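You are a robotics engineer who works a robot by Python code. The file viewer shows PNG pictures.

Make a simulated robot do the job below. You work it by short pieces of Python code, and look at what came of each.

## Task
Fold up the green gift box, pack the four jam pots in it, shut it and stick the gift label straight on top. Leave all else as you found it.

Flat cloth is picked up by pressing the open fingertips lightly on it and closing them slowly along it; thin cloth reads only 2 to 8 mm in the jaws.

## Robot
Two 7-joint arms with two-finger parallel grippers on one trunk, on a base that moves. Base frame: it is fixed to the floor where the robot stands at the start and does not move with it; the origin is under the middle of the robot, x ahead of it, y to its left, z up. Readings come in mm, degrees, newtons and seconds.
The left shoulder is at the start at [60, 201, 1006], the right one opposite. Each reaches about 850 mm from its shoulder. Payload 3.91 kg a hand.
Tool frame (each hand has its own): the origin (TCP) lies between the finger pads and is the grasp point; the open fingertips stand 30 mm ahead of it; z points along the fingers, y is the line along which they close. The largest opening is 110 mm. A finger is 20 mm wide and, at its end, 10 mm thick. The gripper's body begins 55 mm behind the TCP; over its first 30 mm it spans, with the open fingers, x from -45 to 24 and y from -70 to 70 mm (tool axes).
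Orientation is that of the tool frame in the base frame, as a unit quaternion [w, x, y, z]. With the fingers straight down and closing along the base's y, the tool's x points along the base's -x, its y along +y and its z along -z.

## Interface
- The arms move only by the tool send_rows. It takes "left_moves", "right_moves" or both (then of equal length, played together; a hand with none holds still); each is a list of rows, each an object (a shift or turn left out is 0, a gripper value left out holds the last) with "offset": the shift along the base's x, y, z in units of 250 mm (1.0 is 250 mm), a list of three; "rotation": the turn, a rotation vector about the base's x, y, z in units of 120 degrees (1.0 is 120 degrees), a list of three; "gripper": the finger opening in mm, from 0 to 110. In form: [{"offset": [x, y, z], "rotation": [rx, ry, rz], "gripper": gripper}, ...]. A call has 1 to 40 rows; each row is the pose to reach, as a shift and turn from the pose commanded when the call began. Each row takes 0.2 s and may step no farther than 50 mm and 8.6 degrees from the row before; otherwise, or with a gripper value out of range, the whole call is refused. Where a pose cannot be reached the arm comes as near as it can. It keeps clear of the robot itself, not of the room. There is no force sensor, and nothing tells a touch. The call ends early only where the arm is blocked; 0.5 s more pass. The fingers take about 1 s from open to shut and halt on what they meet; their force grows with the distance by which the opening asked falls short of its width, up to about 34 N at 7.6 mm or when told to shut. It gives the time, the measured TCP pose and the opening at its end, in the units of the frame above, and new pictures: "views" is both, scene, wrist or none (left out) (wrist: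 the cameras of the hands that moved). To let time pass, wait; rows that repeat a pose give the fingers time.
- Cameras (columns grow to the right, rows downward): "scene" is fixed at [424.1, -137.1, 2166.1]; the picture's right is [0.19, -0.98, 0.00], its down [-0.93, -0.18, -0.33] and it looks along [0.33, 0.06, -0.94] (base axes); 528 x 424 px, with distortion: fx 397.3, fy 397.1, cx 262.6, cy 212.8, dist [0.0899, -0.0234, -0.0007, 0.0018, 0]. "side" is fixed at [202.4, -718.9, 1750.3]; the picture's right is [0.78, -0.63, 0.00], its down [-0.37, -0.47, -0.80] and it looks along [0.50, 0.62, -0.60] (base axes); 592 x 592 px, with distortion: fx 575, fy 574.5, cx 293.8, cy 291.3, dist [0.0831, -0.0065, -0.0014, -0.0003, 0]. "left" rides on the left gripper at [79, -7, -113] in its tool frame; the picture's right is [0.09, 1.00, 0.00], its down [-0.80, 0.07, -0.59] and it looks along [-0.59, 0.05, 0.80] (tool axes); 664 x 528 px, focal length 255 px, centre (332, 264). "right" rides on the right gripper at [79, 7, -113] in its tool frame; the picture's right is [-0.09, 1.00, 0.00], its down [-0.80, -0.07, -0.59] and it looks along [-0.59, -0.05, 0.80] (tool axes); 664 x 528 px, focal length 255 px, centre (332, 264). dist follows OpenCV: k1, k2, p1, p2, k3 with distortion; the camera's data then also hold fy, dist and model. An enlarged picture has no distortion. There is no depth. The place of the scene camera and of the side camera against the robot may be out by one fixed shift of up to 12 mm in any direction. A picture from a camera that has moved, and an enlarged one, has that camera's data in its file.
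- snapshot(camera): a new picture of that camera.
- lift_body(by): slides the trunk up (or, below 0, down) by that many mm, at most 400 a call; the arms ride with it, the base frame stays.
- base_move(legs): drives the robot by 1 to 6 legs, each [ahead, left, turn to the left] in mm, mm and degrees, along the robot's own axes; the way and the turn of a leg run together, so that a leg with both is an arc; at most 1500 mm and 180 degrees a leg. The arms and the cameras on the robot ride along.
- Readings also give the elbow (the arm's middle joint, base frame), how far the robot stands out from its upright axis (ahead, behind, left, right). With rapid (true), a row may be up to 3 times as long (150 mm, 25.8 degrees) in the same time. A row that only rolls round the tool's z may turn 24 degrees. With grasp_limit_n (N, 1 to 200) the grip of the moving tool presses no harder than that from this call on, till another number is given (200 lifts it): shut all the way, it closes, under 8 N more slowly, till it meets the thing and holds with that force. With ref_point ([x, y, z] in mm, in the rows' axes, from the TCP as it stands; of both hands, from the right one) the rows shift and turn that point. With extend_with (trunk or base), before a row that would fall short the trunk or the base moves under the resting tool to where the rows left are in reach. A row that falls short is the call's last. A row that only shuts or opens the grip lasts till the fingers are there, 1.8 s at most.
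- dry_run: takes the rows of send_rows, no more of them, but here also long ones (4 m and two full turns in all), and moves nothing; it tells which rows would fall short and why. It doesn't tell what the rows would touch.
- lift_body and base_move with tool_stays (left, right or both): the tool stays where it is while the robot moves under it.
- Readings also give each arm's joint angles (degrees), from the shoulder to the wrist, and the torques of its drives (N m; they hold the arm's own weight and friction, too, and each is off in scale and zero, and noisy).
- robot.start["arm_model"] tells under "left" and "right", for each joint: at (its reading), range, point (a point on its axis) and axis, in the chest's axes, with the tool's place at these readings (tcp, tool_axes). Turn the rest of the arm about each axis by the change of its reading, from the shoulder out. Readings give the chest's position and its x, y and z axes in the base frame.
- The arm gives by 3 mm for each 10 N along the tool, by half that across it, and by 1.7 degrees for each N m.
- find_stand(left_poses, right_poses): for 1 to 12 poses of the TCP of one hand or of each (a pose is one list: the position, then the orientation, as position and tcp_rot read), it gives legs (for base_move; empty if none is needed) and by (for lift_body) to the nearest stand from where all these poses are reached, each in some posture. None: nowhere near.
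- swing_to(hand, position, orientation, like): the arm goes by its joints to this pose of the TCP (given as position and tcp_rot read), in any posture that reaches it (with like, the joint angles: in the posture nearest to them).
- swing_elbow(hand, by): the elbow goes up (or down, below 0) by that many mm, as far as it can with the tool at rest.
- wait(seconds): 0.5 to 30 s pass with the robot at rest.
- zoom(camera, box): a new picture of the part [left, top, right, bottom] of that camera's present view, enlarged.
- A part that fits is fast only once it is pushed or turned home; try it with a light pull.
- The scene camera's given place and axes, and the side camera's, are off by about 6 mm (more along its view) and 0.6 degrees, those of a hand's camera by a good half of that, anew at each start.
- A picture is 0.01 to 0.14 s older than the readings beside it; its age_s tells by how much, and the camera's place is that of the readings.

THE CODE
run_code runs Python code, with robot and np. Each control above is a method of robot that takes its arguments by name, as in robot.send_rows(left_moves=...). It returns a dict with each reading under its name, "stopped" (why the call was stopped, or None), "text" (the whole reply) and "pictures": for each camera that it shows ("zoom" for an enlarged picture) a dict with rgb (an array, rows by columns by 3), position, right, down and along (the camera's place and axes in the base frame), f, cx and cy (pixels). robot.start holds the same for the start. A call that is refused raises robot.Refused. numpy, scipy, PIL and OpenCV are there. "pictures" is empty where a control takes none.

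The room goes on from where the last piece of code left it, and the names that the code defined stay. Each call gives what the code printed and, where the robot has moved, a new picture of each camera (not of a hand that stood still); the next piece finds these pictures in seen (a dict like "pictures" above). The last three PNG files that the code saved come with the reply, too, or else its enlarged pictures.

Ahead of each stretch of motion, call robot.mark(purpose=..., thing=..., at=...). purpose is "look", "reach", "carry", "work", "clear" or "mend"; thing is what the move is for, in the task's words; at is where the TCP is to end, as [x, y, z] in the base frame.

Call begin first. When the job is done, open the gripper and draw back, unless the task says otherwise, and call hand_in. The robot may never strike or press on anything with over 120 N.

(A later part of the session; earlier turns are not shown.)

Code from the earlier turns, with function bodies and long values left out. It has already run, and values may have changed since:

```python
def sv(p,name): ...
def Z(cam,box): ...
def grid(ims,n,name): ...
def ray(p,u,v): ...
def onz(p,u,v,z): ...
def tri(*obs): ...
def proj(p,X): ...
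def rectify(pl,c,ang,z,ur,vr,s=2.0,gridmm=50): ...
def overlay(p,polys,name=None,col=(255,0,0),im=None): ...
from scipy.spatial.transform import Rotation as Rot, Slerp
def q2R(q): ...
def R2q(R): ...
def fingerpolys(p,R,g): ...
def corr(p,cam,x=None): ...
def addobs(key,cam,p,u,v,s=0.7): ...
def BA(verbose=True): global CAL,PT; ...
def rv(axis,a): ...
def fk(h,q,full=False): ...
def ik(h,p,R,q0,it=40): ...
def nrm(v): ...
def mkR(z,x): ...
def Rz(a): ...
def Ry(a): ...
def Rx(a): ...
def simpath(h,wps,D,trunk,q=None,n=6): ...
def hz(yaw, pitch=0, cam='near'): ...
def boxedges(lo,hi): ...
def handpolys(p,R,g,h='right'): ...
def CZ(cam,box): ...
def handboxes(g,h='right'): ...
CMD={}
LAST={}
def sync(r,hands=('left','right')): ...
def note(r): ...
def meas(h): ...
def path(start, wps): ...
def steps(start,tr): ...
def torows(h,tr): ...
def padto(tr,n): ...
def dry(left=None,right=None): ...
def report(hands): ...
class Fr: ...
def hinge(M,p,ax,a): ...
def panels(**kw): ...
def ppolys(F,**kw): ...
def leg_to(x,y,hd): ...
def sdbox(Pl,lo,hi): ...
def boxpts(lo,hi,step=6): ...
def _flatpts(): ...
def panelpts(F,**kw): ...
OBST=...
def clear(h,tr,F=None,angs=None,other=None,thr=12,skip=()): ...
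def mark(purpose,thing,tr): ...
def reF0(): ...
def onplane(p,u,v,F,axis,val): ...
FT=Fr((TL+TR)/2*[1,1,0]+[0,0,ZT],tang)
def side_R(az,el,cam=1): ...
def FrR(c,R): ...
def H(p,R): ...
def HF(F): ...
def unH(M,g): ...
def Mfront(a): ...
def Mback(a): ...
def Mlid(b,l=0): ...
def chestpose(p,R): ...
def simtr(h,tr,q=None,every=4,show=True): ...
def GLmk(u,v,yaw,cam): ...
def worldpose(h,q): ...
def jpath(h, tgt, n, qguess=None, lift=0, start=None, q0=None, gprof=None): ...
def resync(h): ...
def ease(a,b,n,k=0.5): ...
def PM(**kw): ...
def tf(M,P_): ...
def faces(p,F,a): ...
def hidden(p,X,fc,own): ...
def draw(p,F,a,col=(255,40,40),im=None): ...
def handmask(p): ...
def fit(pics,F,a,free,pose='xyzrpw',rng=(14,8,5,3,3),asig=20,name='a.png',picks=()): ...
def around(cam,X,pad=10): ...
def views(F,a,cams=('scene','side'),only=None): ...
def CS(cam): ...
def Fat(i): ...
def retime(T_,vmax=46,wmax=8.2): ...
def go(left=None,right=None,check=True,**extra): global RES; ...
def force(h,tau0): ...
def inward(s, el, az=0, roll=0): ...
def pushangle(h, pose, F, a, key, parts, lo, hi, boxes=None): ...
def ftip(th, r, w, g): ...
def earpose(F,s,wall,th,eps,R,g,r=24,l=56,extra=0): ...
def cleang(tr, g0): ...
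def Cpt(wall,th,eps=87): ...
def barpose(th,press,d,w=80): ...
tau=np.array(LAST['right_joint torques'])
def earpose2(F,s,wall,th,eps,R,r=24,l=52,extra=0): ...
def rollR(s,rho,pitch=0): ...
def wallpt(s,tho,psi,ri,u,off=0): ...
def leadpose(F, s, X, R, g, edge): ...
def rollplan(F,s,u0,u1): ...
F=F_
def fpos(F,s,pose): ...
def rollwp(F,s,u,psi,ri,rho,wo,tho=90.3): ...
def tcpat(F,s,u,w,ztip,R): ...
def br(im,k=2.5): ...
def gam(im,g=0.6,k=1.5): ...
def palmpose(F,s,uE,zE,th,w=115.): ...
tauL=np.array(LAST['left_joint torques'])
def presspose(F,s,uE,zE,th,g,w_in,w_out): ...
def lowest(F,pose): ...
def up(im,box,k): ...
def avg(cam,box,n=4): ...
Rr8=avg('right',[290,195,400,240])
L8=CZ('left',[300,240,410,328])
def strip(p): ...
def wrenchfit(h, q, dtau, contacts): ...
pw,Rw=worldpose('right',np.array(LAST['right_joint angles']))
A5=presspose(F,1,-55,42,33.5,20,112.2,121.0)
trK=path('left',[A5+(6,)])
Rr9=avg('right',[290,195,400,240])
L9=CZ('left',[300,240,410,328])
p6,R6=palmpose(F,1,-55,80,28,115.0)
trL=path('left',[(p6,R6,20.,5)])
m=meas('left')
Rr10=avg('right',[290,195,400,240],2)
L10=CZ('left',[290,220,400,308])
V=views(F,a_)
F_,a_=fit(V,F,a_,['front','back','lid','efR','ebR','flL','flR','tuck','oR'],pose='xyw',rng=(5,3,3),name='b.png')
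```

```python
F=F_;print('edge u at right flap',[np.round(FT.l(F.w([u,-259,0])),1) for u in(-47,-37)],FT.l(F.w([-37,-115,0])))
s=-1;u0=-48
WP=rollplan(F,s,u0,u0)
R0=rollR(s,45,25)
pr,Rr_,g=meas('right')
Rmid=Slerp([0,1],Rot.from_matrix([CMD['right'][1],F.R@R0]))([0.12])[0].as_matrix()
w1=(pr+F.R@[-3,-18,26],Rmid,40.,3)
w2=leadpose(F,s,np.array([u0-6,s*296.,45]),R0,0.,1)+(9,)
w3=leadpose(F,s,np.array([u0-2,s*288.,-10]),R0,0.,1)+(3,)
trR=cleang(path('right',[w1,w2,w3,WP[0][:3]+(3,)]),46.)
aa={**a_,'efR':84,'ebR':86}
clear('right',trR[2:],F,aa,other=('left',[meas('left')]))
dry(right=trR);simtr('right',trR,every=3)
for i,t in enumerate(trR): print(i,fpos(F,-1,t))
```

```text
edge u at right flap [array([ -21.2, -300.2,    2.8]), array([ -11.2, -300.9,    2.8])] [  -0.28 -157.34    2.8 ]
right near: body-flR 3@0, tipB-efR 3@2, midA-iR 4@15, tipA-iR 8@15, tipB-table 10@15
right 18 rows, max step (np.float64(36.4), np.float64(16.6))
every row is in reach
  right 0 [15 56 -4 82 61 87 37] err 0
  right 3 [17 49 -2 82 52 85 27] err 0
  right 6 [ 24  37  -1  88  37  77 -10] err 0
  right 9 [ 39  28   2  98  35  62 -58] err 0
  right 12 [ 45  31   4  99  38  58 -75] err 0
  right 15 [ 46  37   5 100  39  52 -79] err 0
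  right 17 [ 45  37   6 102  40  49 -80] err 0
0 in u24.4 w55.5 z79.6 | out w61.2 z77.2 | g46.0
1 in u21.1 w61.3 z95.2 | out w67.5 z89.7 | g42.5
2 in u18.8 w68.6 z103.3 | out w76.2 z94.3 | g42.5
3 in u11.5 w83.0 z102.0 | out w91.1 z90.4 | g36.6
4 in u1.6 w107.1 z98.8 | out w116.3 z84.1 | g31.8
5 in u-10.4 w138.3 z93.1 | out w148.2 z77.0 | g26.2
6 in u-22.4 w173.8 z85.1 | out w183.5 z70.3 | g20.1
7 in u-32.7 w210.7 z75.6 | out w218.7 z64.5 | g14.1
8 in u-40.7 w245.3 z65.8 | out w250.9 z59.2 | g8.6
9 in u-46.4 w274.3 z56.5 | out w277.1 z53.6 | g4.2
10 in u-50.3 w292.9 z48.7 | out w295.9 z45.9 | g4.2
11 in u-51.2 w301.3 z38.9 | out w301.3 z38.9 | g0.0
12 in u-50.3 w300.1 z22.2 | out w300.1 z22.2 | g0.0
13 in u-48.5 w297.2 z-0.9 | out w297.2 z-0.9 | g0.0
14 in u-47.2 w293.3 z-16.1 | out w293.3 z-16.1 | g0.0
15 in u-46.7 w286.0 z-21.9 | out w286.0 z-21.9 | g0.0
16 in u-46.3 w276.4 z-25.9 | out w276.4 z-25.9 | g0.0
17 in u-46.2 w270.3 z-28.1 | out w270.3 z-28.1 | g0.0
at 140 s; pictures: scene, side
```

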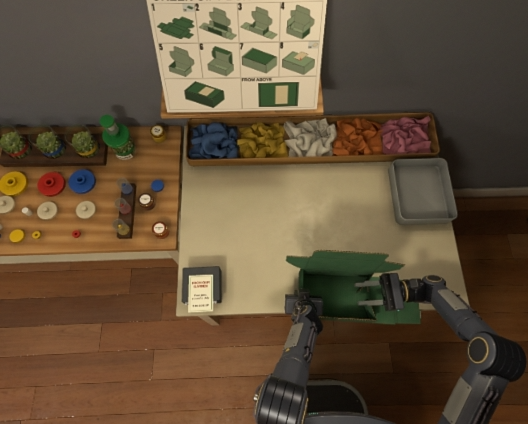

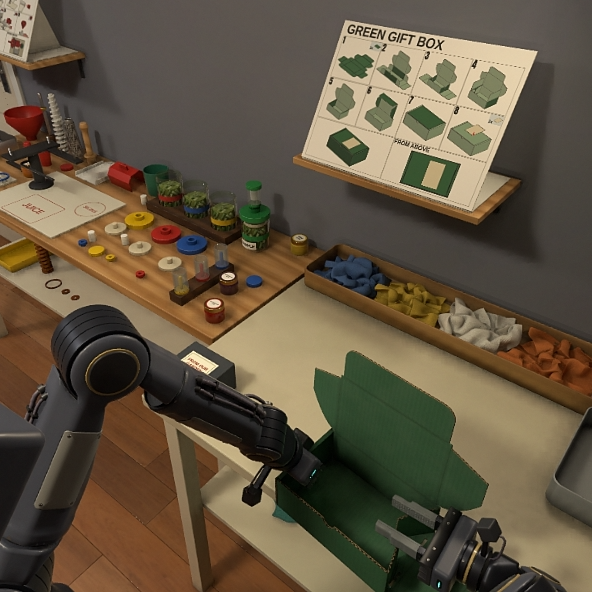

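```python
Sl=Slerp([0,1],Rot.from_matrix([CMD['right'][1],F.R@R0]))
w1=(pr+F.R@[-12,-12,30],Sl([0.08])[0].as_matrix(),40.,3)
Rm=Sl([0.5])[0].as_matrix();wm=(np.ravel(F.w([-25,-195,128])),Rm,18.,6)
w2=leadpose(F,s,np.array([u0-5,s*297.,40]),R0,0.,1)+(7,)
trR=cleang(path('right',[w1,wm,w2,w3,WP[0][:3]+(3,)]),46.)
clear('right',trR[1:],F,aa,other=('left',[meas('left')]))
print(steps('right',trR))
pL,RL,_=CMD['left'];trL=[(pL,RL,0.)]
mark('reach','right side wall of the gift box',trR);go(left=trL,right=trR,grasp_limit_n=24)
tauR=np.array(LAST['right_joint torques'])
print(fpos(F,-1,meas('right')),'|',fpos(F,1,meas('left')))
V=views(F,aa);F_,a_=fit(V,F,aa,['front','back','lid','efR','ebR','flL','flR','tuck','oR'],pose='xyw',rng=(10,6,4,3),name='b.png')
```

```text
right near: midA-iR 4@20, tipA-iR 8@20, tipB-table 10@20, body-flR 11@0
(np.float64(27.2), np.float64(11.3))
t 145.9 rows 24
left p [ 641.8 -221.1  863.9] dp [ 0.37 -0.59 -1.81] dR [-0.2   0.14  0.18] g 9.3 q [-32  41 -18 108 -50  17  58] tau [-6.8, -6.99, -1.03, -4.57, -0.04, -0.42, 0.14]
right p [ 650.6 -629.4  813.2] dp [-1.28  1.04 -0.94] dR [-0.02  0.09  0.08] g 0.0 q [ 37  37  -5 102  48  53 -85] tau [-3.49, -14.62, 1.95, -2.63, 0.46, 0.65, 0.02]
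in u-47.3 w269.1 z-29.0 | out w269.1 z-29.0 | g0.0 | in u6.9 w110.4 z14.4 | out w119.7 z14.4 | g9.3
fit: n 375 med 0.38 c [ 661.33 -336.22  823.  ] rpy [0.  0.  8.5] {'front': (90.6, 34), 'back': (89.2, 0), 'lid': (-0.7, 0), 'efR': (82.6, 28), 'ebR': (86.8, 33), 'flL': (-6.3, 48), 'flR': (0.1, 47), 'tuck': (-1.0, 85), 'oR': (0.1, 34)}
at 146 s; pictures: scene, right, left, side, b.png
```

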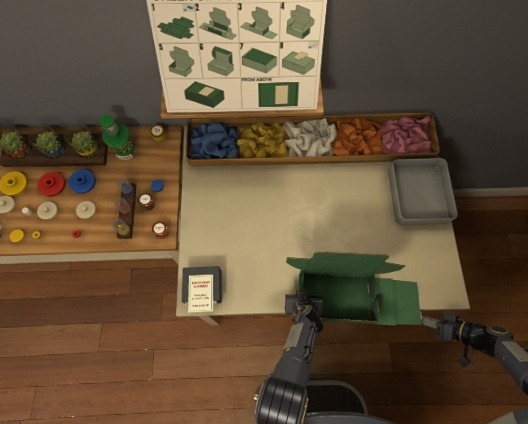

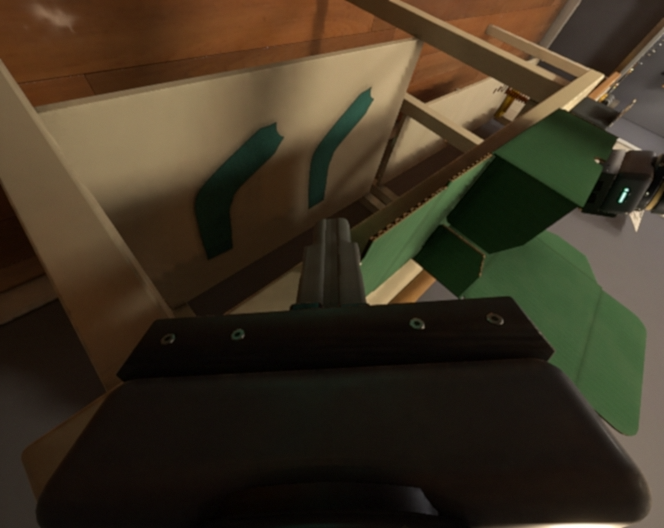

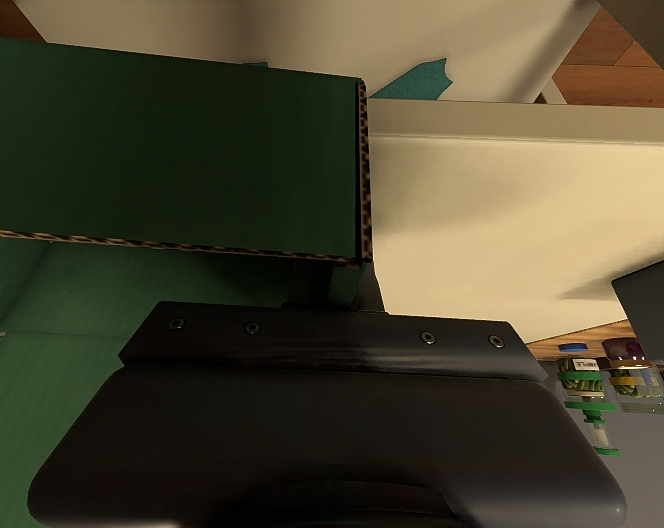

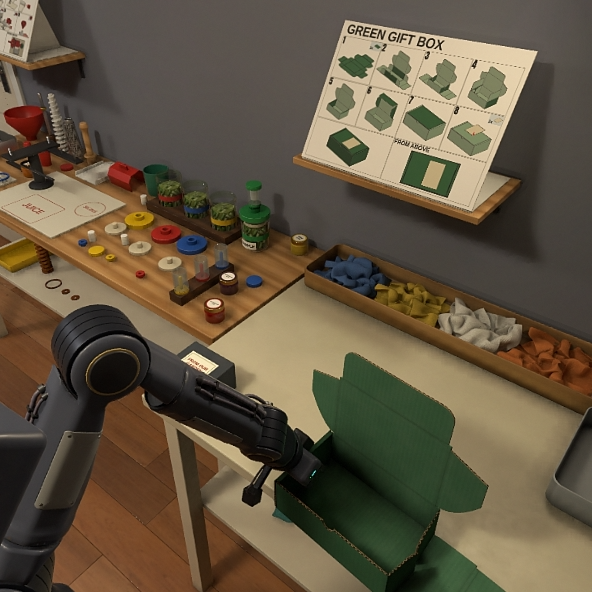

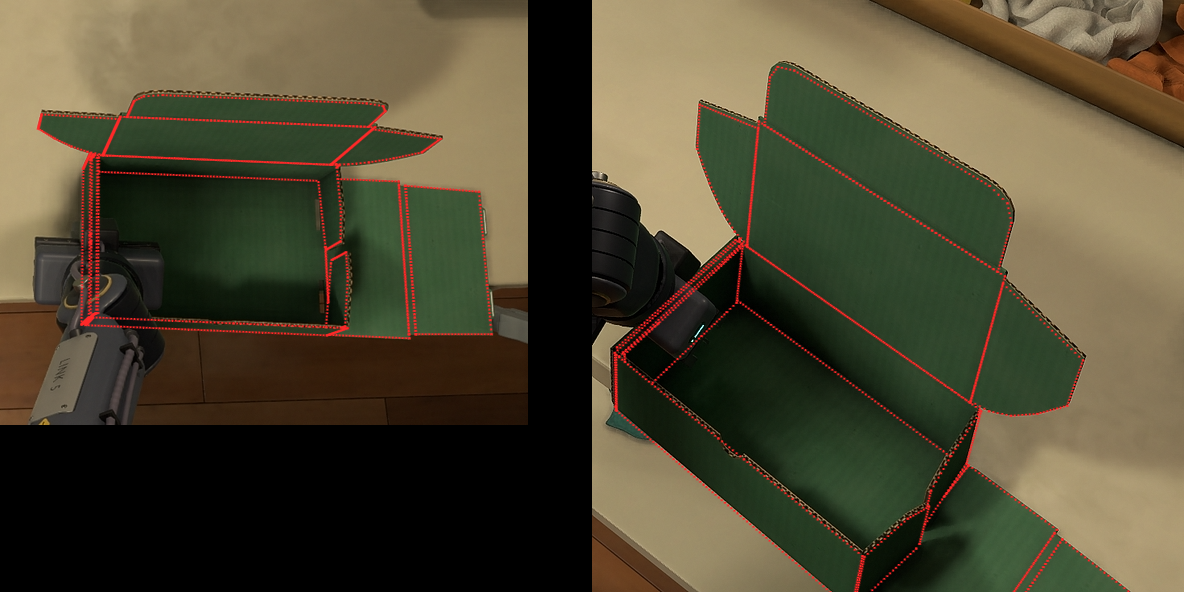

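```python
F=Fr(F_.c+F_.R@[0,1.0,0],F_.ang);print(fpos(F,1,meas('left')),fpos(F,-1,meas('right')))
def rw(F,s,u,tho,psi,ri,rho,pit,wo=None,g=None,edge=0):
    X=np.ravel(wallpt(s,tho,psi,ri,u))
    if g is None: g=(wo-s*X[1])/np.cos(np.radians(rho))
    return leadpose(F,s,X,rollR(s,rho,pit),float(g),edge)
s=-1
W=[leadpose(F,s,np.array([-45,s*258.,-3]),R0,0.,1)+(3,),
   rw(F,s,-45,18,2,52,45,20,g=0,edge=1)+(3,),rw(F,s,-43,42,8,50,45,15,g=0,edge=1)+(3,),rw(F,s,-37,66,20,48,42,13,g=28,edge=1)+(3,),
   rw(F,s,-28,84,42,46,38,13,g=52,edge=1)+(3,),rw(F,s,-18,88,66,44,35,13,g=60)+(3,),rw(F,s,-8,90.3,90,42,32,14,g=60)+(3,),
   rw(F,s,3,90.3,115,42,22,17,wo=122.5)+(3,),rw(F,s,17,90.3,145,44,9,22,wo=121)+(3,),rw(F,s,30,90.3,166,51,0,28,wo=120.5)+(3,),
   presspose(F,s,-25,82,32,15.5,110.5,120.3)+(3,)]
trR=cleang(path('right',W),0.)
for i,t in enumerate(trR): print(i,fpos(F,-1,t))
print(steps('right',trR));dry(right=trR);simtr('right',trR,every=4)
clear('right',trR,F,{**a_,'efR':90,'ebR':90},other=('left',[meas('left')]),skip=('oR','rR','iR'))
```

```text
in u11.7 w111.0 z14.4 | out w120.3 z14.4 | g9.3 in u-44.9 w268.2 z-29.0 | out w268.2 z-29.0 | g0.0
0 in u-43.3 w268.1 z-24.0 | out w268.1 z-24.0 | g0.0
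1 in u-42.7 w266.0 z-17.4 | out w266.0 z-17.4 | g0.0
2 in u-42.2 w263.3 z-9.1 | out w263.3 z-9.1 | g0.0
3 in u-42.1 w260.0 z2.6 | out w260.0 z2.6 | g0.0
4 in u-42.5 w255.7 z18.0 | out w255.7 z18.0 | g0.0
5 in u-42.7 w250.1 z34.2 | out w250.1 z34.2 | g0.0
6 in u-42.7 w241.5 z51.9 | out w241.5 z51.9 | g0.0
7 in u-42.4 w229.7 z70.4 | out w229.7 z70.4 | g0.0
8 in u-41.3 w216.6 z84.7 | out w216.6 z84.7 | g0.0
9 in u-39.6 w200.4 z96.8 | out w204.3 z93.2 | g5.3
10 in u-36.9 w184.5 z105.0 | out w188.4 z101.4 | g5.3
11 in u-35.6 w160.2 z115.4 | out w181.0 z97.1 | g28.0
12 in u-32.8 w139.9 z116.2 | out w168.1 z92.6 | g37.2
13 in u-29.6 w119.6 z114.8 | out w155.2 z86.4 | g45.9
14 in u-26.6 w103.9 z112.1 | out w144.9 z80.9 | g52.0
15 in u-23.8 w92.7 z109.0 | out w137.4 z76.3 | g55.9
16 in u-20.7 w84.9 z104.3 | out w130.1 z72.3 | g55.9
17 in u-18.0 w77.9 z100.2 | out w127.0 z66.6 | g60.0
18 in u-14.8 w74.5 z93.7 | out w124.1 z60.9 | g60.0
19 in u-11.4 w72.0 z86.4 | out w122.2 z54.4 | g60.0
20 in u-8.0 w70.5 z79.9 | out w121.4 z49.0 | g60.0
21 in u-4.7 w69.7 z74.1 | out w121.9 z45.5 | g60.0
22 in u-1.0 w71.2 z67.5 | out w122.0 z43.7 | g56.5
23 in u2.8 w71.6 z61.4 | out w124.0 z41.2 | g56.5
24 in u7.5 w75.9 z53.8 | out w122.3 z39.7 | g48.7
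25 in u12.3 w80.1 z46.8 | out w121.5 z37.8 | g42.6
26 in u17.0 w84.7 z40.6 | out w121.0 z35.3 | g36.8
27 in u21.5 w89.3 z34.7 | out w120.9 z31.9 | g31.8
28 in u25.9 w93.6 z29.1 | out w120.7 z28.1 | g27.1
29 in u30.0 w97.2 z25.6 | out w120.5 z25.6 | g23.3
30 in u34.3 w101.7 z24.0 | out w121.7 z24.5 | g20.0
31 in u38.3 w105.7 z22.8 | out w125.7 z23.8 | g20.0
32 in u40.6 w110.5 z22.4 | out w126.0 z23.4 | g15.5
(np.float64(22.2), np.float64(5.0))
right 33 rows, max step (np.float64(22.2), np.float64(5.0))
every row is in reach
  right 0 [ 36  37  -5 102  48  53 -84] err 0
  right 4 [ 32  31  -6 103  43  55 -74] err 0
  right 8 [ 21  23  -7 102  36  60 -53] err 0
  right 12 [ 10  21  -5 104  32  52 -37] err 0
  right 16 [  2  24  -5 105  28  43 -28] err 0
  right 20 [ -2  28  -6 105  26  37 -25] err 0
  right 24 [-19  30 -18 106  12  26  -9] err 0
  right 28 [-41  40 -39 109   2  15  10] err 0
  right 32 [-49  47 -48 110   2   8  16] err 0
right near: tipA-ebR 4@32, midA-ebR 6@32, midB-ebR 6@30, tipB-ebR 6@29, tipB-efR 7@20, tipB-table 8@2, midB-efR 8@29, tipA-table 10@2
at 146 s; pictures: scene, side
```

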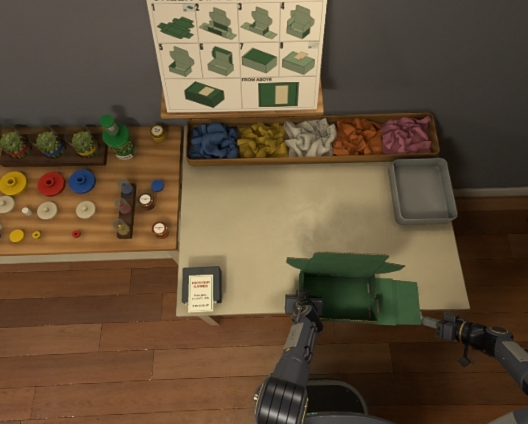

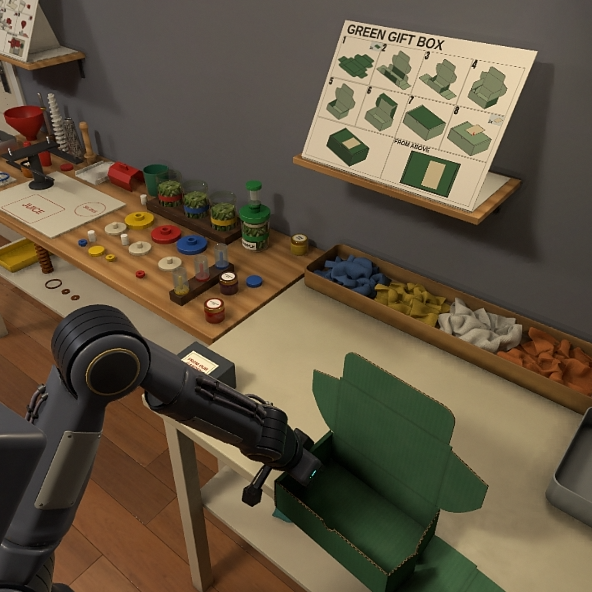

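```python
W[3]=rw(F,s,-37,66,20,48,42,13,g=40,edge=1)+(3,);W[4]=rw(F,s,-28,84,42,46,38,13,g=60,edge=1)+(3,)
W[2]=rw(F,s,-43,42,8,50,45,15,g=8,edge=1)+(3,)
trR=cleang(path('right',W),0.)
for i in range(6,20): print(i,fpos(F,-1,trR[i]))
mark('work','right side wall of the gift box',trR);go(right=trR,grasp_limit_n=30)
tauR=np.array(LAST['right_joint torques'])
m=meas('right');print(fpos(F,-1,m),F.l(m[0]+m[1]@[24,0,-55]),'|',fpos(F,1,meas('left')))
a_.update(efR=90,ebR=90,oR=90,rR=60,iR=118)
V=views(F,a_);F_,a_=fit(V,F,a_,['lid','flL','flR','tuck'],pose='xyw',rng=(8,5,3),name='b.png')
Q=CZ('right',[250,190,400,310]);Sd=around('side',F.w(np.array([[-75,-120,0],[75,-120,0],[-75,-120,80],[75,-120,80],[0,-60,0]])),4)
grid([gam(Q['rgb'],0.5,1.8),gam(Sd['rgb'],0.6,1.4)],2,'a.png')
```

```text
6 in u-42.4 w242.1 z51.1 | out w242.1 z51.1 | g0.0
7 in u-42.2 w230.0 z69.9 | out w232.9 z67.2 | g4.0
8 in u-41.3 w216.6 z84.7 | out w222.3 z79.2 | g8.0
9 in u-39.1 w203.1 z94.4 | out w208.8 z89.0 | g8.0
10 in u-37.9 w180.1 z109.1 | out w201.2 z89.8 | g29.0
11 in u-35.6 w160.2 z115.4 | out w189.9 z89.3 | g40.0
12 in u-32.8 w139.9 z116.2 | out w176.9 z85.2 | g48.8
13 in u-29.7 w119.4 z115.0 | out w163.3 z80.1 | g56.6
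14 in u-26.6 w103.9 z112.1 | out w151.2 z76.1 | g60.0
15 in u-23.7 w93.0 z108.6 | out w141.0 z73.4 | g60.0
16 in u-20.8 w83.9 z104.7 | out w132.5 z70.4 | g60.0
17 in u-18.0 w77.9 z100.2 | out w127.0 z66.6 | g60.0
18 in u-15.0 w74.4 z94.0 | out w124.1 z61.2 | g60.0
19 in u-11.4 w72.0 z86.5 | out w122.2 z54.6 | g60.0
t 153.1 rows 33
right p [ 698.6 -443.   876.5] dp [-3.87  3.32  5.27] dR [ 1.03 -0.01  0.79] g 18.2 q [-48  46 -48 111   4   8  14] tau [0.82, -7.31, -3.3, -2.33, -0.34, -0.05, 0.01]
in u37.3 w104.6 z27.7 | out w122.8 z28.6 | g18.2 [ -28.49 -109.28   87.21] | in u13.1 w110.2 z13.6 | out w119.8 z13.6 | g9.6
fit: n 218 med 0.44 c [ 666.52 -335.88  823.  ] rpy [ 0.  0. 11.] {'lid': (-1.6, 0), 'flL': (-7.1, 48), 'flR': (-0.1, 47), 'tuck': (-0.5, 85)}
at 153 s; pictures: scene, right, side, b.png, a.png
```

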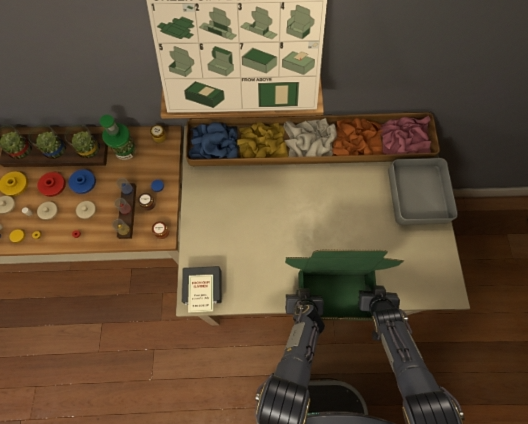

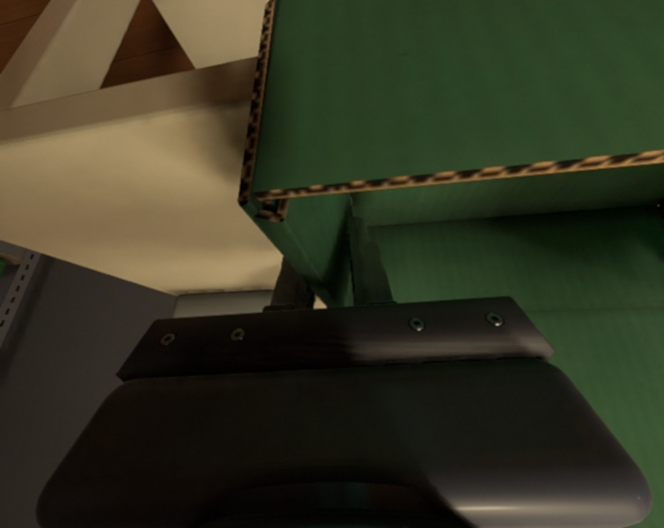

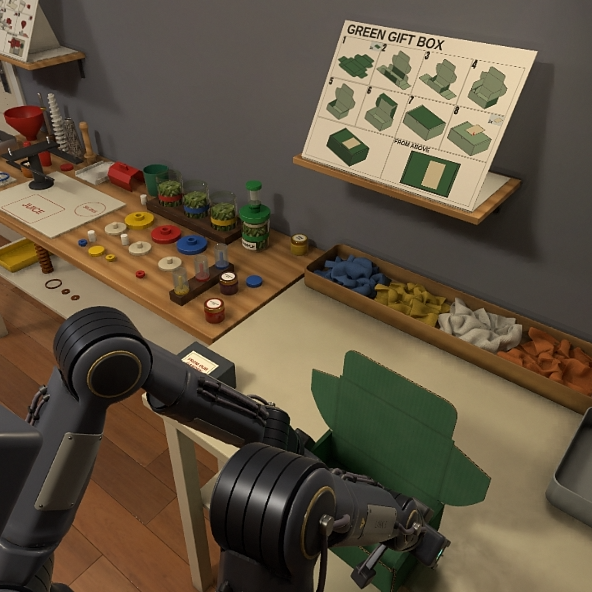

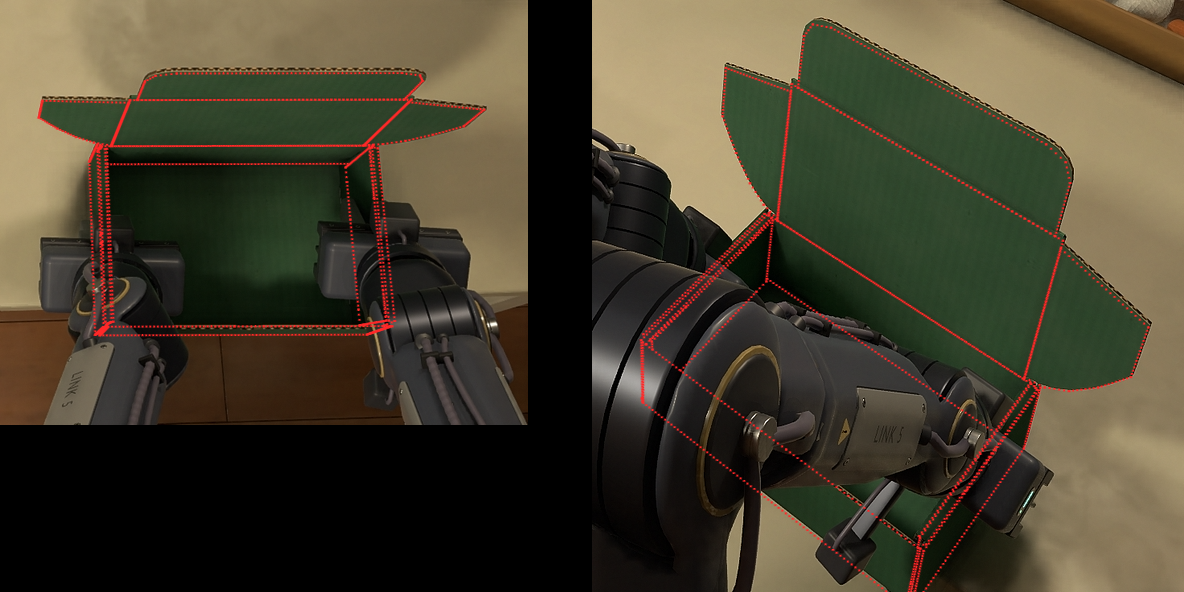

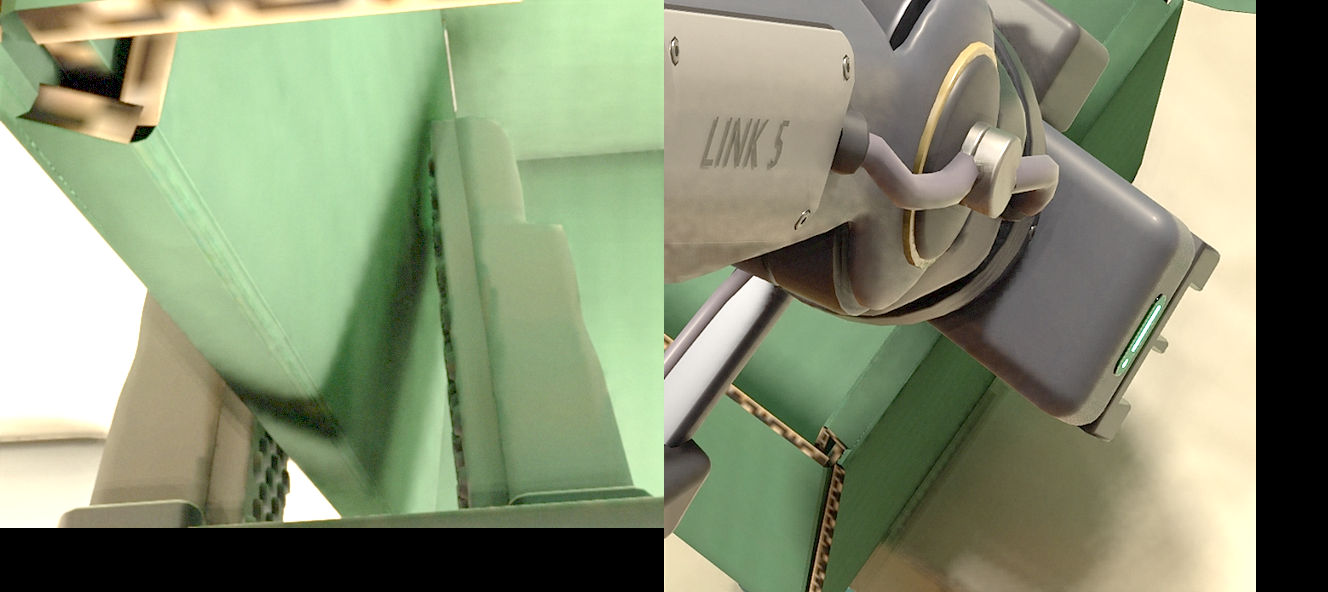

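```python
F=Fr(F_.c+F_.R@[0,1.0,0],F_.ang)
m=meas('right');print(fpos(F,-1,m),F.l(m[0]+m[1]@[24,0,-55]),'|',fpos(F,1,meas('left')))
print('cmd',fpos(F,-1,CMD['right']))
print(np.round(F.R.T@m[1],3))
Q=CS('right');Q2=CZ('right',[230,150,340,238]);Q3=CZ('right',[300,150,410,238])
for (x,y),u in(((242,203),-75),((268,0),-75)):
    o,dv=ray(Q,x,y);o=np.ravel(F.l(o));dv=F.R.T@dv;print(o+dv*(u-o[0])/dv[0])
Q['rgb']=gam(Q['rgb'],0.6,1.4)
tab=[F.w(np.array([[-68,-109.6,3],[68,-109.6,3]])),F.w(np.array([[-68,-100,3],[68,-100,3]]))]
Q3['rgb']=gam(Q3['rgb'],0.6,1.6)
grid([draw(Q,F,a_),gam(Q2['rgb'],0.6,1.6),overlay(Q3,tab),gam(around('scene',F.w(np.array([[-75,-120,0],[75,-120,0],[-75,-120,80],[75,-120,80],[0,-60,0]])),4)['rgb'],0.5,1.6)],2,'a.png')
```

```text
in u27.6 w105.5 z27.7 | out w123.6 z28.6 | g18.2 [ -38.33 -107.27   87.21] | in u12.8 w110.2 z13.6 | out w119.8 z13.6 | g9.6
cmd in u30.6 w111.5 z22.4 | out w126.9 z23.4 | g15.5
[[-0.85  0.07  0.53]
 [ 0.04  1.   -0.08]
 [-0.53 -0.05 -0.84]]
[ -75.   -118.83   77.18]
[ -75.   -119.77    8.82]
at 153 s; pictures: a.png
```

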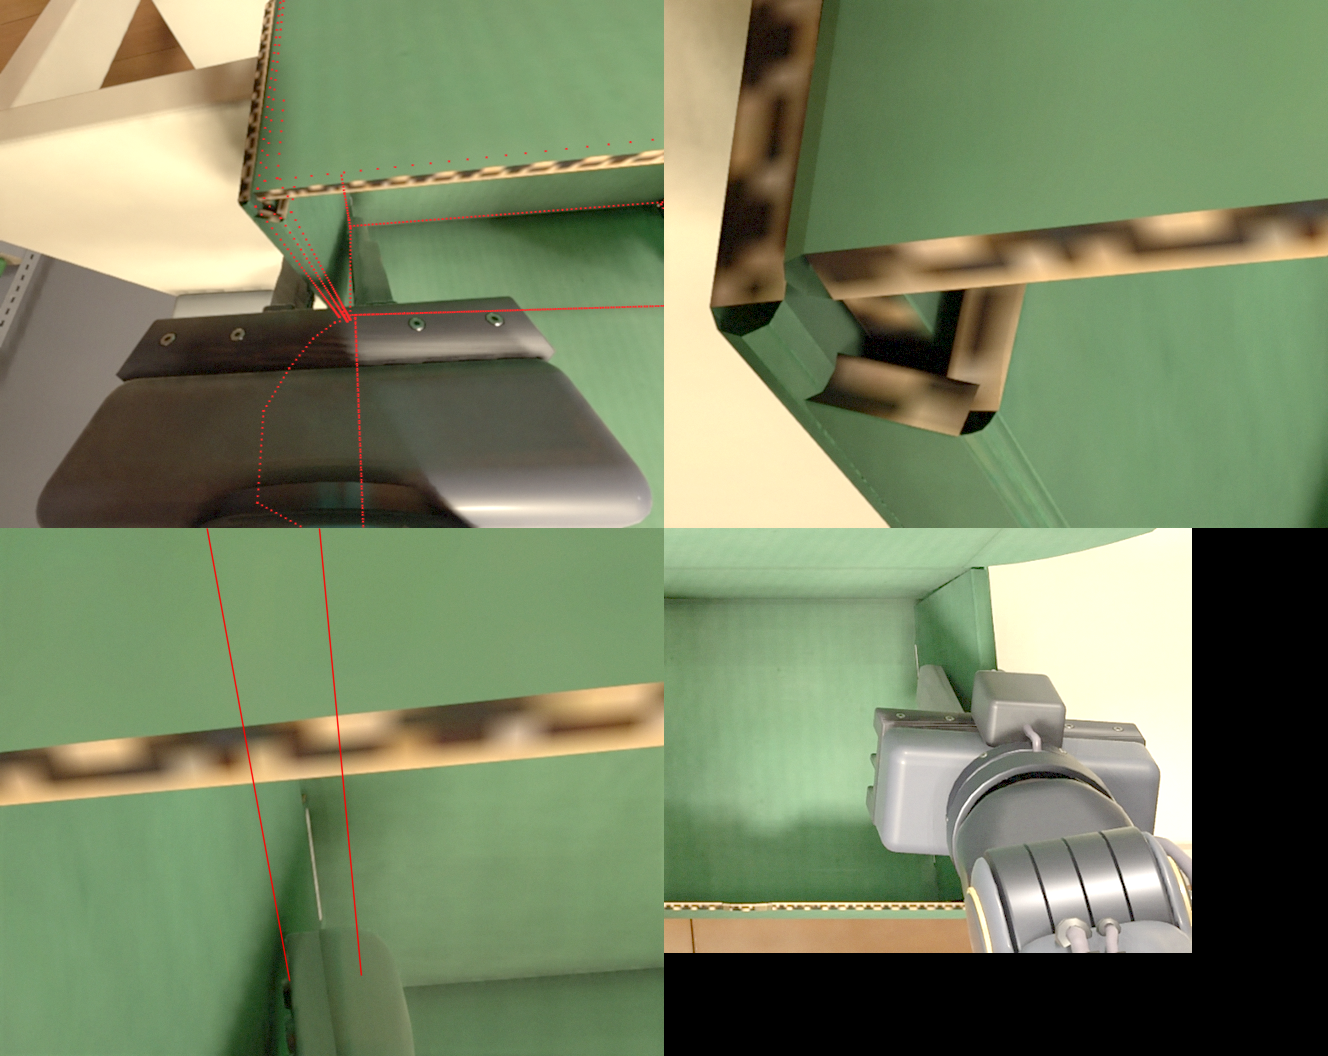

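```python
B1=presspose(F,-1,-35,79,31.5,12.,110.8,119.6)
trR=path('right',[B1+(4,)]);trR=[(p_,R_,5.) for p_,R_,g in trR]
mark('work','tabs of the right inner wall',trR);go(right=trR,grasp_limit_n=28)
m=meas('right');print(fpos(F,-1,m),F.l(m[0]+m[1]@[24,0,-55]),'|',fpos(F,1,meas('left')),force('right',tauR))
Q=CS('right');Q2=CZ('right',[230,160,380,280])
V=views(F,a_);F_,a_=fit(V,F_,a_,['lid','flL','flR','tuck'],pose='xyw',rng=(5,3),name=None)
grid([gam(Q2['rgb'],0.6,1.6),gam(around('scene',F.w(np.array([[0,-120,0],[75,-120,0],[0,-120,80],[75,-120,80],[0,-70,0]])),4)['rgb'],0.5,1.6)],2,'a.png')
```

```text
t 154.3 rows 4
right p [ 699.8 -444.9  873.3] dp [-2.44  0.71  5.55] dR [ 1.05 -0.38  0.71] g 9.7 q [-43  43 -43 111   2   6  10] tau [-1.76, -4.6, -0.77, -2.56, 0.01, 0.33, 0.1]
in u27.8 w110.2 z24.8 | out w119.9 z25.0 | g9.7 [ -37.66 -113.23   84.15] | in u12.1 w110.6 z13.4 | out w120.1 z13.5 | g9.5 [-1.96 -6.92  6.83]
fit: n 204 med 0.36 c [ 667.26 -334.97  823.  ] rpy [ 0.    0.   10.72] {'lid': (-1.3, 0), 'flL': (-6.7, 48), 'flR': (0.4, 47), 'tuck': (-0.9, 85)}
at 154 s; pictures: scene, right, side, a.png
```

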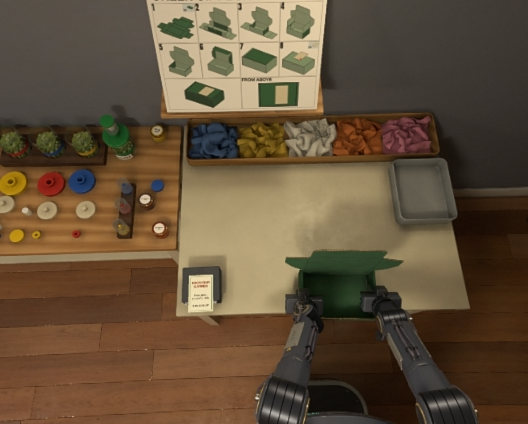

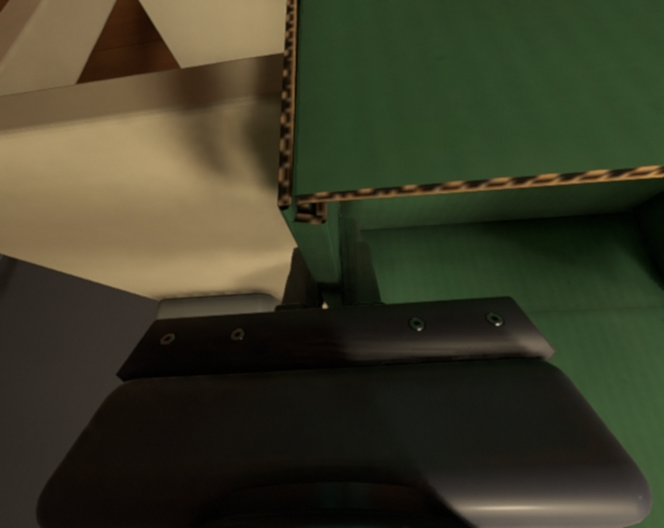

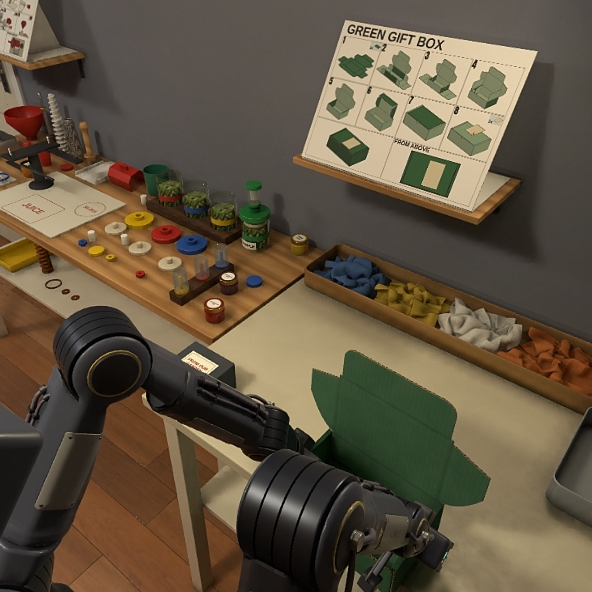

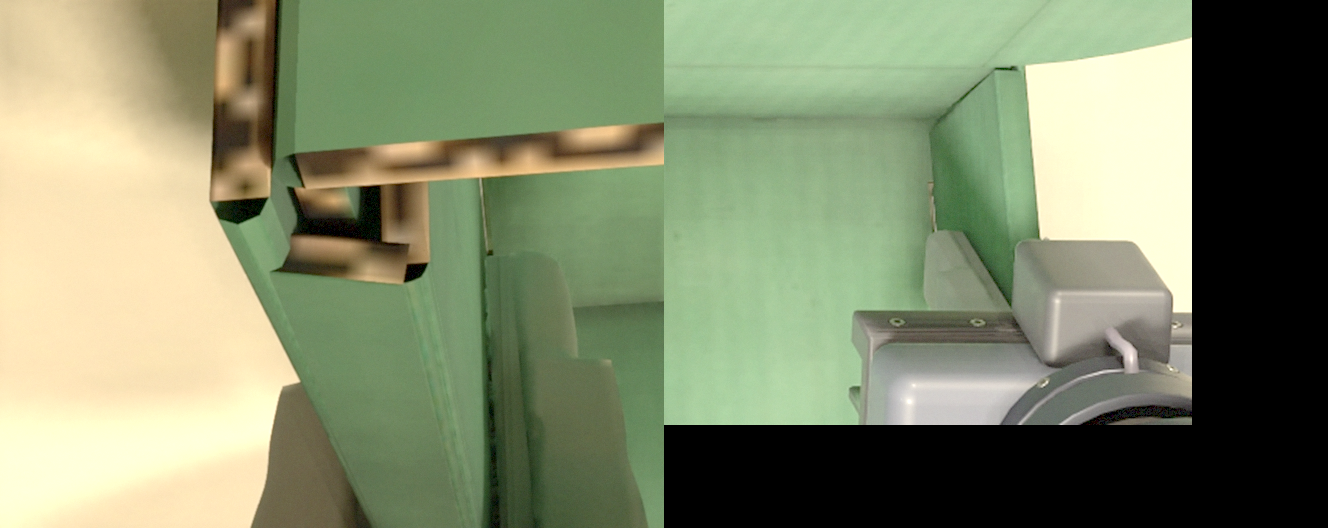

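```python
FAR=34
B2=presspose(F,-1,-36,60,32,14.5,111.3,119.6);B3=presspose(F,-1,-36,45,32.5,20,112.2,121.)
trR=path('right',[B2+(4,),B3+(5,)]);gs=[5,14.5,14.5,14.5,14.5,20,20,20,20];trR=[(p_,R_,float(g)) for (p_,R_,_),g in zip(trR,gs)]
mark('work','top of the right inner wall',trR);go(right=trR)
m=meas('right');print(fpos(F,-1,m),F.l(m[0]+m[1]@[24,0,-55]),'|',fpos(F,1,meas('left')),force('right',tauR),lowest(F,m))
Q3=CZ('right',[230,200,380,320])
grid([gam(Q3['rgb'],0.6,1.6),gam(around('scene',F.w(np.array([[0,-120,0],[75,-120,0],[0,-120,80],[75,-120,80],[0,-70,0]])),4)['rgb'],0.5,1.6)],2,'a.png')
```

```text
STOPPED stopped in row 9 (right hand): the arm was blocked; the commanded pose is now the measured one
time_s: 156.8
left_position: [642.8, -222.1, 863.0]
left_tcp_rot: [0.239, -0.078, 0.968, 0.02]
left_opening: 9.2
left_joint angles: [-33.2, 41.2, -18.6, 107.5, -49.5, 17.7, 58.8]
left_joint torques: [-5.89, -6.78, -1.63, -4.1, -0.15, -0.05, -0.03]
left_elbow: [353.6, -186.8, 1285.6]
right_position: [704.0, -448.2, 859.9]
right_tcp_rot: [0.249, -0.086, 0.964, -0.028]
right_opening: 20.6
right_joint angles: [-46.0, 48.1, -46.4, 108.1, 2.7, 11.6, 12.0]
right_joint torques: [-3.22, -7.99, -0.76, -1.81, 0.13, 0.24, 0.15]
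right_elbow: [402.3, -465.2, 1279.4]
right joints allow a turn about the tool's z of: [220.0, -250.0]
trunk travel left (down, up): [-450.0, 140.0]
robot x, y, heading: [149.2, -412.5, 12.2]
stands out: [556.0, 287.0, 297.0, 299.0]
chest position: [152.9, -408.5, 1005.2]
chest axes: [[0.9771, 0.2128, -0.0016], [-0.2128, 0.9771, -0.0001], [0.0015, 0.0004, 1.0]]
stopped in row 9 (right hand): the arm was blocked; the commanded pose is now the measured one
right p [ 704.  -448.2  859.9] dp [ 1.85 -0.39 25.13] dR [1.01 4.39 1.89] g 20.6 q [-46  48 -46 108   3  12  12] tau [-3.22, -7.99, -0.76, -1.81, 0.13, 0.24, 0.15]
Traceback (most recent call last):
  File "code98", line 4, in <module>
    mark('work','top of the right inner wall',trR);go(right=trR)
                                                   ~~^^^^^^^^^^^
RuntimeError: stopped
at 157 s; pictures: scene, right, side
```

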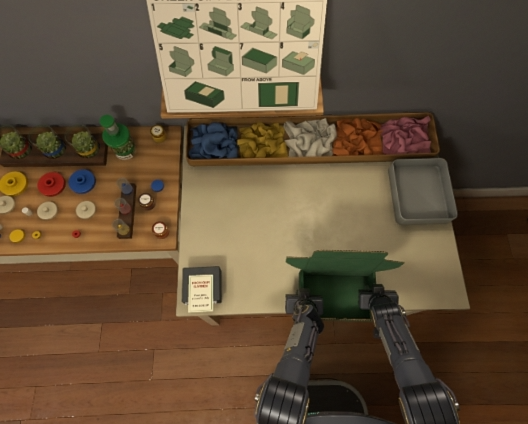

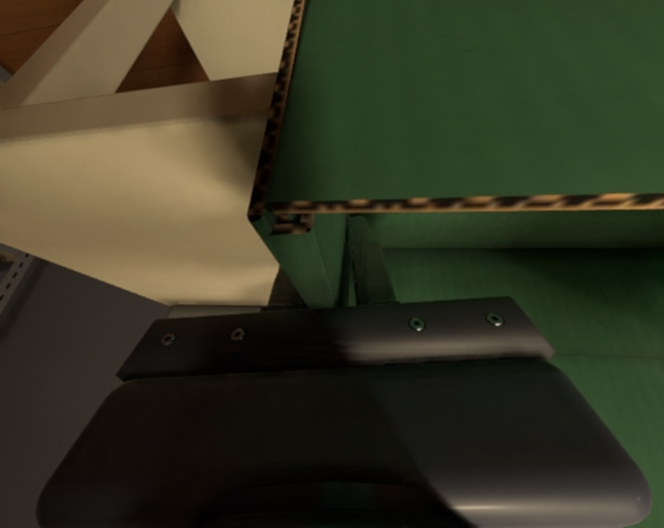

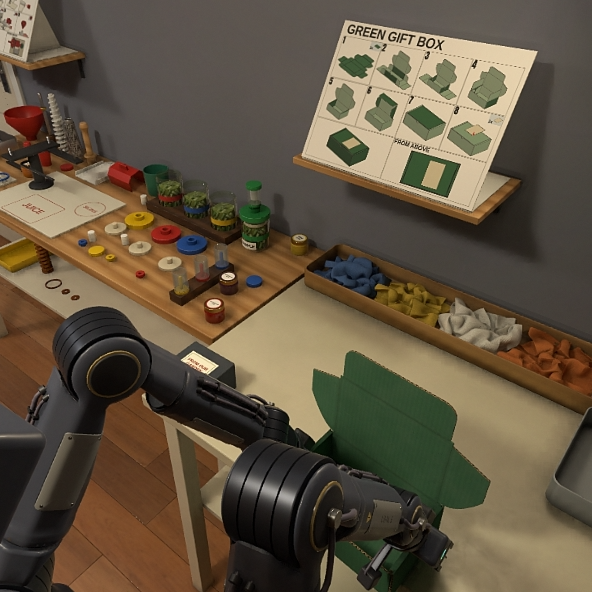

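```python
FAR=16;resync('right')
m=meas('right');print(fpos(F,-1,m),F.l(m[0]+m[1]@[24,0,-55]),'|',fpos(F,1,meas('left')),lowest(F,m))
Q3=CZ('right',[230,180,380,300])
V=views(F,a_);a_.update(rR=90,iR=90);F_,a_=fit(V,F_,a_,['lid','flL','flR','tuck'],pose='xyw',rng=(5,3),name=None)
Sd=around('side',F.w(np.array([[-75,-120,0],[0,-120,0],[-75,-120,80],[0,-120,80],[-75,-60,60]])),4)
grid([gam(Q3['rgb'],0.6,1.6),gam(around('scene',F.w(np.array([[0,-120,0],[75,-120,0],[0,-120,80],[75,-120,80],[0,-70,0]])),4)['rgb'],0.5,1.6),gam(Sd['rgb'],0.6,1.5),gam(CZ('left',[0,200,220,375])['rgb'],0.6,1.6)],2,'a.png')
```

```text
in u30.0 w111.3 z9.7 | out w131.8 z11.7 | g20.6 [ -31.82 -113.     73.58] | in u12.2 w110.2 z13.4 | out w119.4 z13.5 | g9.2 3.94771235356086
fit: n 209 med 0.44 c [ 665.38 -335.91  823.  ] rpy [0.   0.   9.85] {'lid': (-1.4, 0), 'flL': (-6.9, 48), 'flR': (0.3, 47), 'tuck': (-0.8, 85)}
at 157 s; pictures: a.png
```

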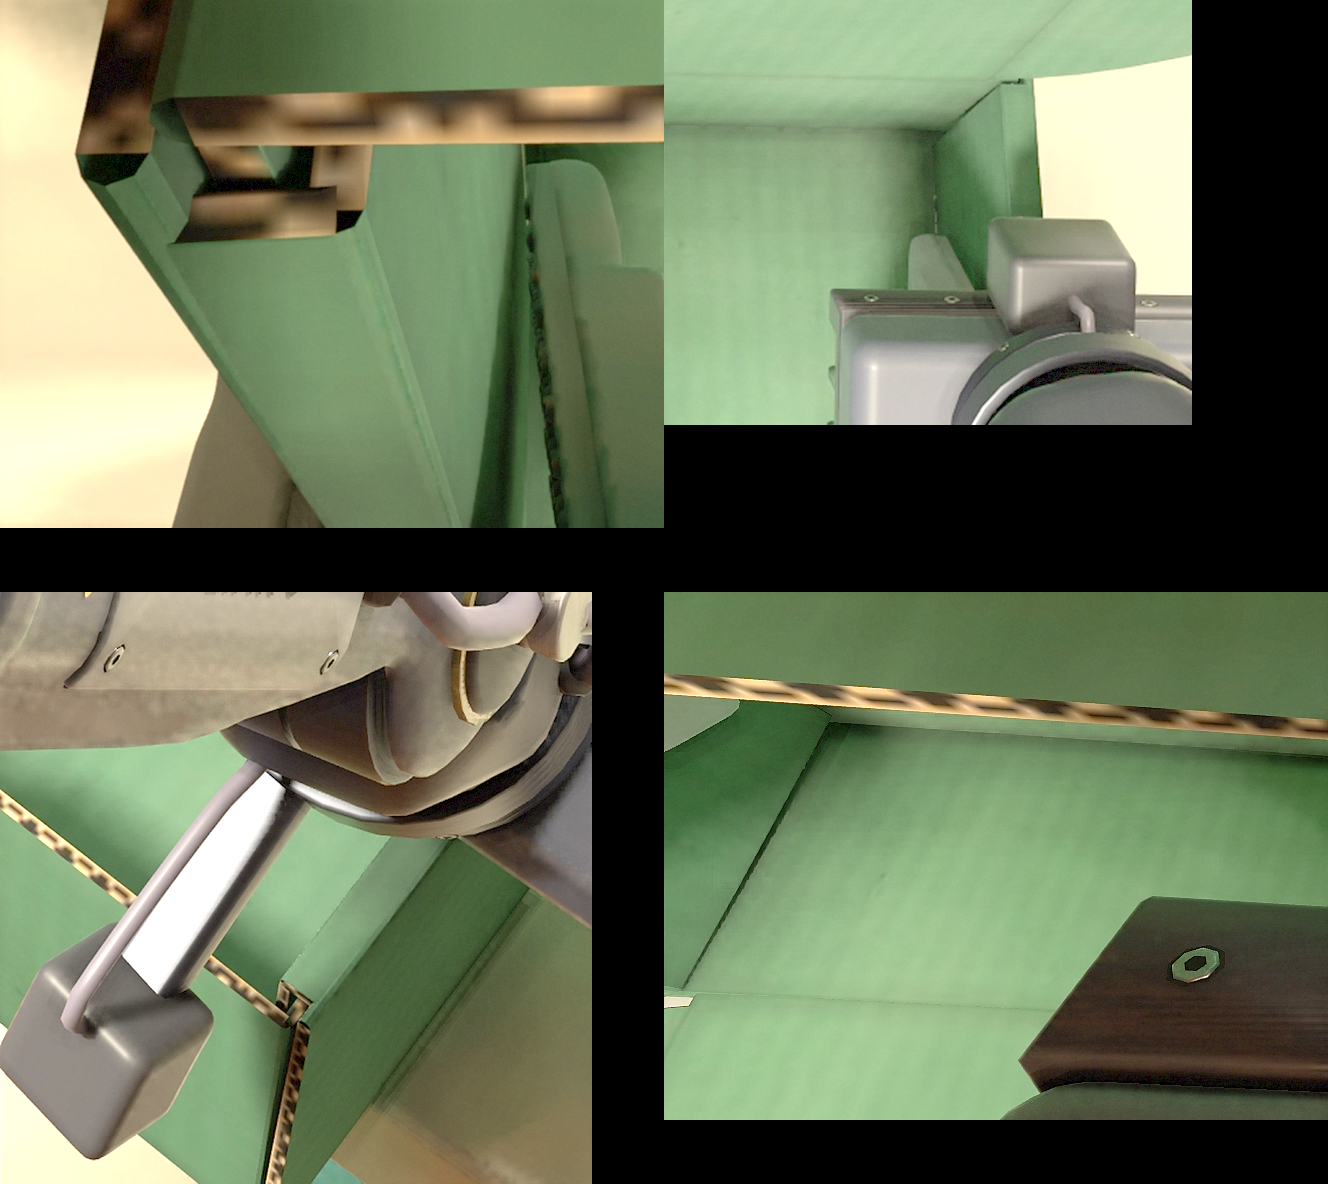

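```python
print({k:np.round(FT.l(v),0).tolist() for k,v in PT.items()})
print(OBST);print(FT.l([*LAST['robot x, y, heading'][:2],820]))
A=CZ('scene',[60,100,210,270]);B=CZ('side',[140,170,330,340]);C=CZ('side',[0,110,110,220]);D=CZ('scene',[145,0,335,125])
grid([A['rgb'],B['rgb'],C['rgb'],D['rgb']],2,'a.png');print([x['rgb'].shape for x in(A,B,C,D)])
```

```text
{'Lin_back': [237.0, 262.0, 4.0], 'Lin_front': [102.0, 281.0, 5.0], 'Lout_back': [232.0, 182.0, 4.0], 'Lout_front': [83.0, 205.0, 4.0], 'Rin_back': [156.0, -278.0, 4.0], 'Rout_back': [175.0, -202.0, 4.0], 'Rout_front': [25.0, -179.0, 5.0], 'baseBL': [220.0, 105.0, 6.0], 'baseBR': [186.0, -124.0, 5.0], 'baseFL': [71.0, 128.0, 5.0], 'baseFR': [36.0, -102.0, 4.0], 'black': [395.0, 595.0, 47.0], 'frontwall_L': [-1.0, 138.0, 3.0], 'frontwall_R': [-35.0, -90.0, 3.0], 'labBL': [115.0, 428.0, 77.0], 'labBR': [116.0, 352.0, 77.0], 'labFL': [1.0, 426.0, 76.0], 'labFR': [2.0, 350.0, 76.0], 'lidFarL': [436.0, 65.0, 3.0], 'lidFarR': [403.0, -148.0, 3.0], 'lidL_flapcorner': [415.0, 133.0, 5.0], 'lidR_flapcorner': [364.0, -208.0, 3.0], 'pear': [669.0, 569.0, 49.0], 'straw': [286.0, 540.0, 49.0]}
{'table': ((0, -477, -35), (680, 477, 0)), 'disp': ((18, np.float64(327.3260316131946), 0), (np.float64(144.2276837483715), np.float64(451.3260316131946), 78)), 'bin': ((255, -480, 0), (510, -285, 70)), 'trough': ((505, -480, 0), (680, 480, 90))}
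[-475.39  -10.48   -0.2 ]
[(425, 528, 3), (592, 592, 3), (592, 592, 3), (425, 528, 3)]
at 157 s; pictures: a.png
```

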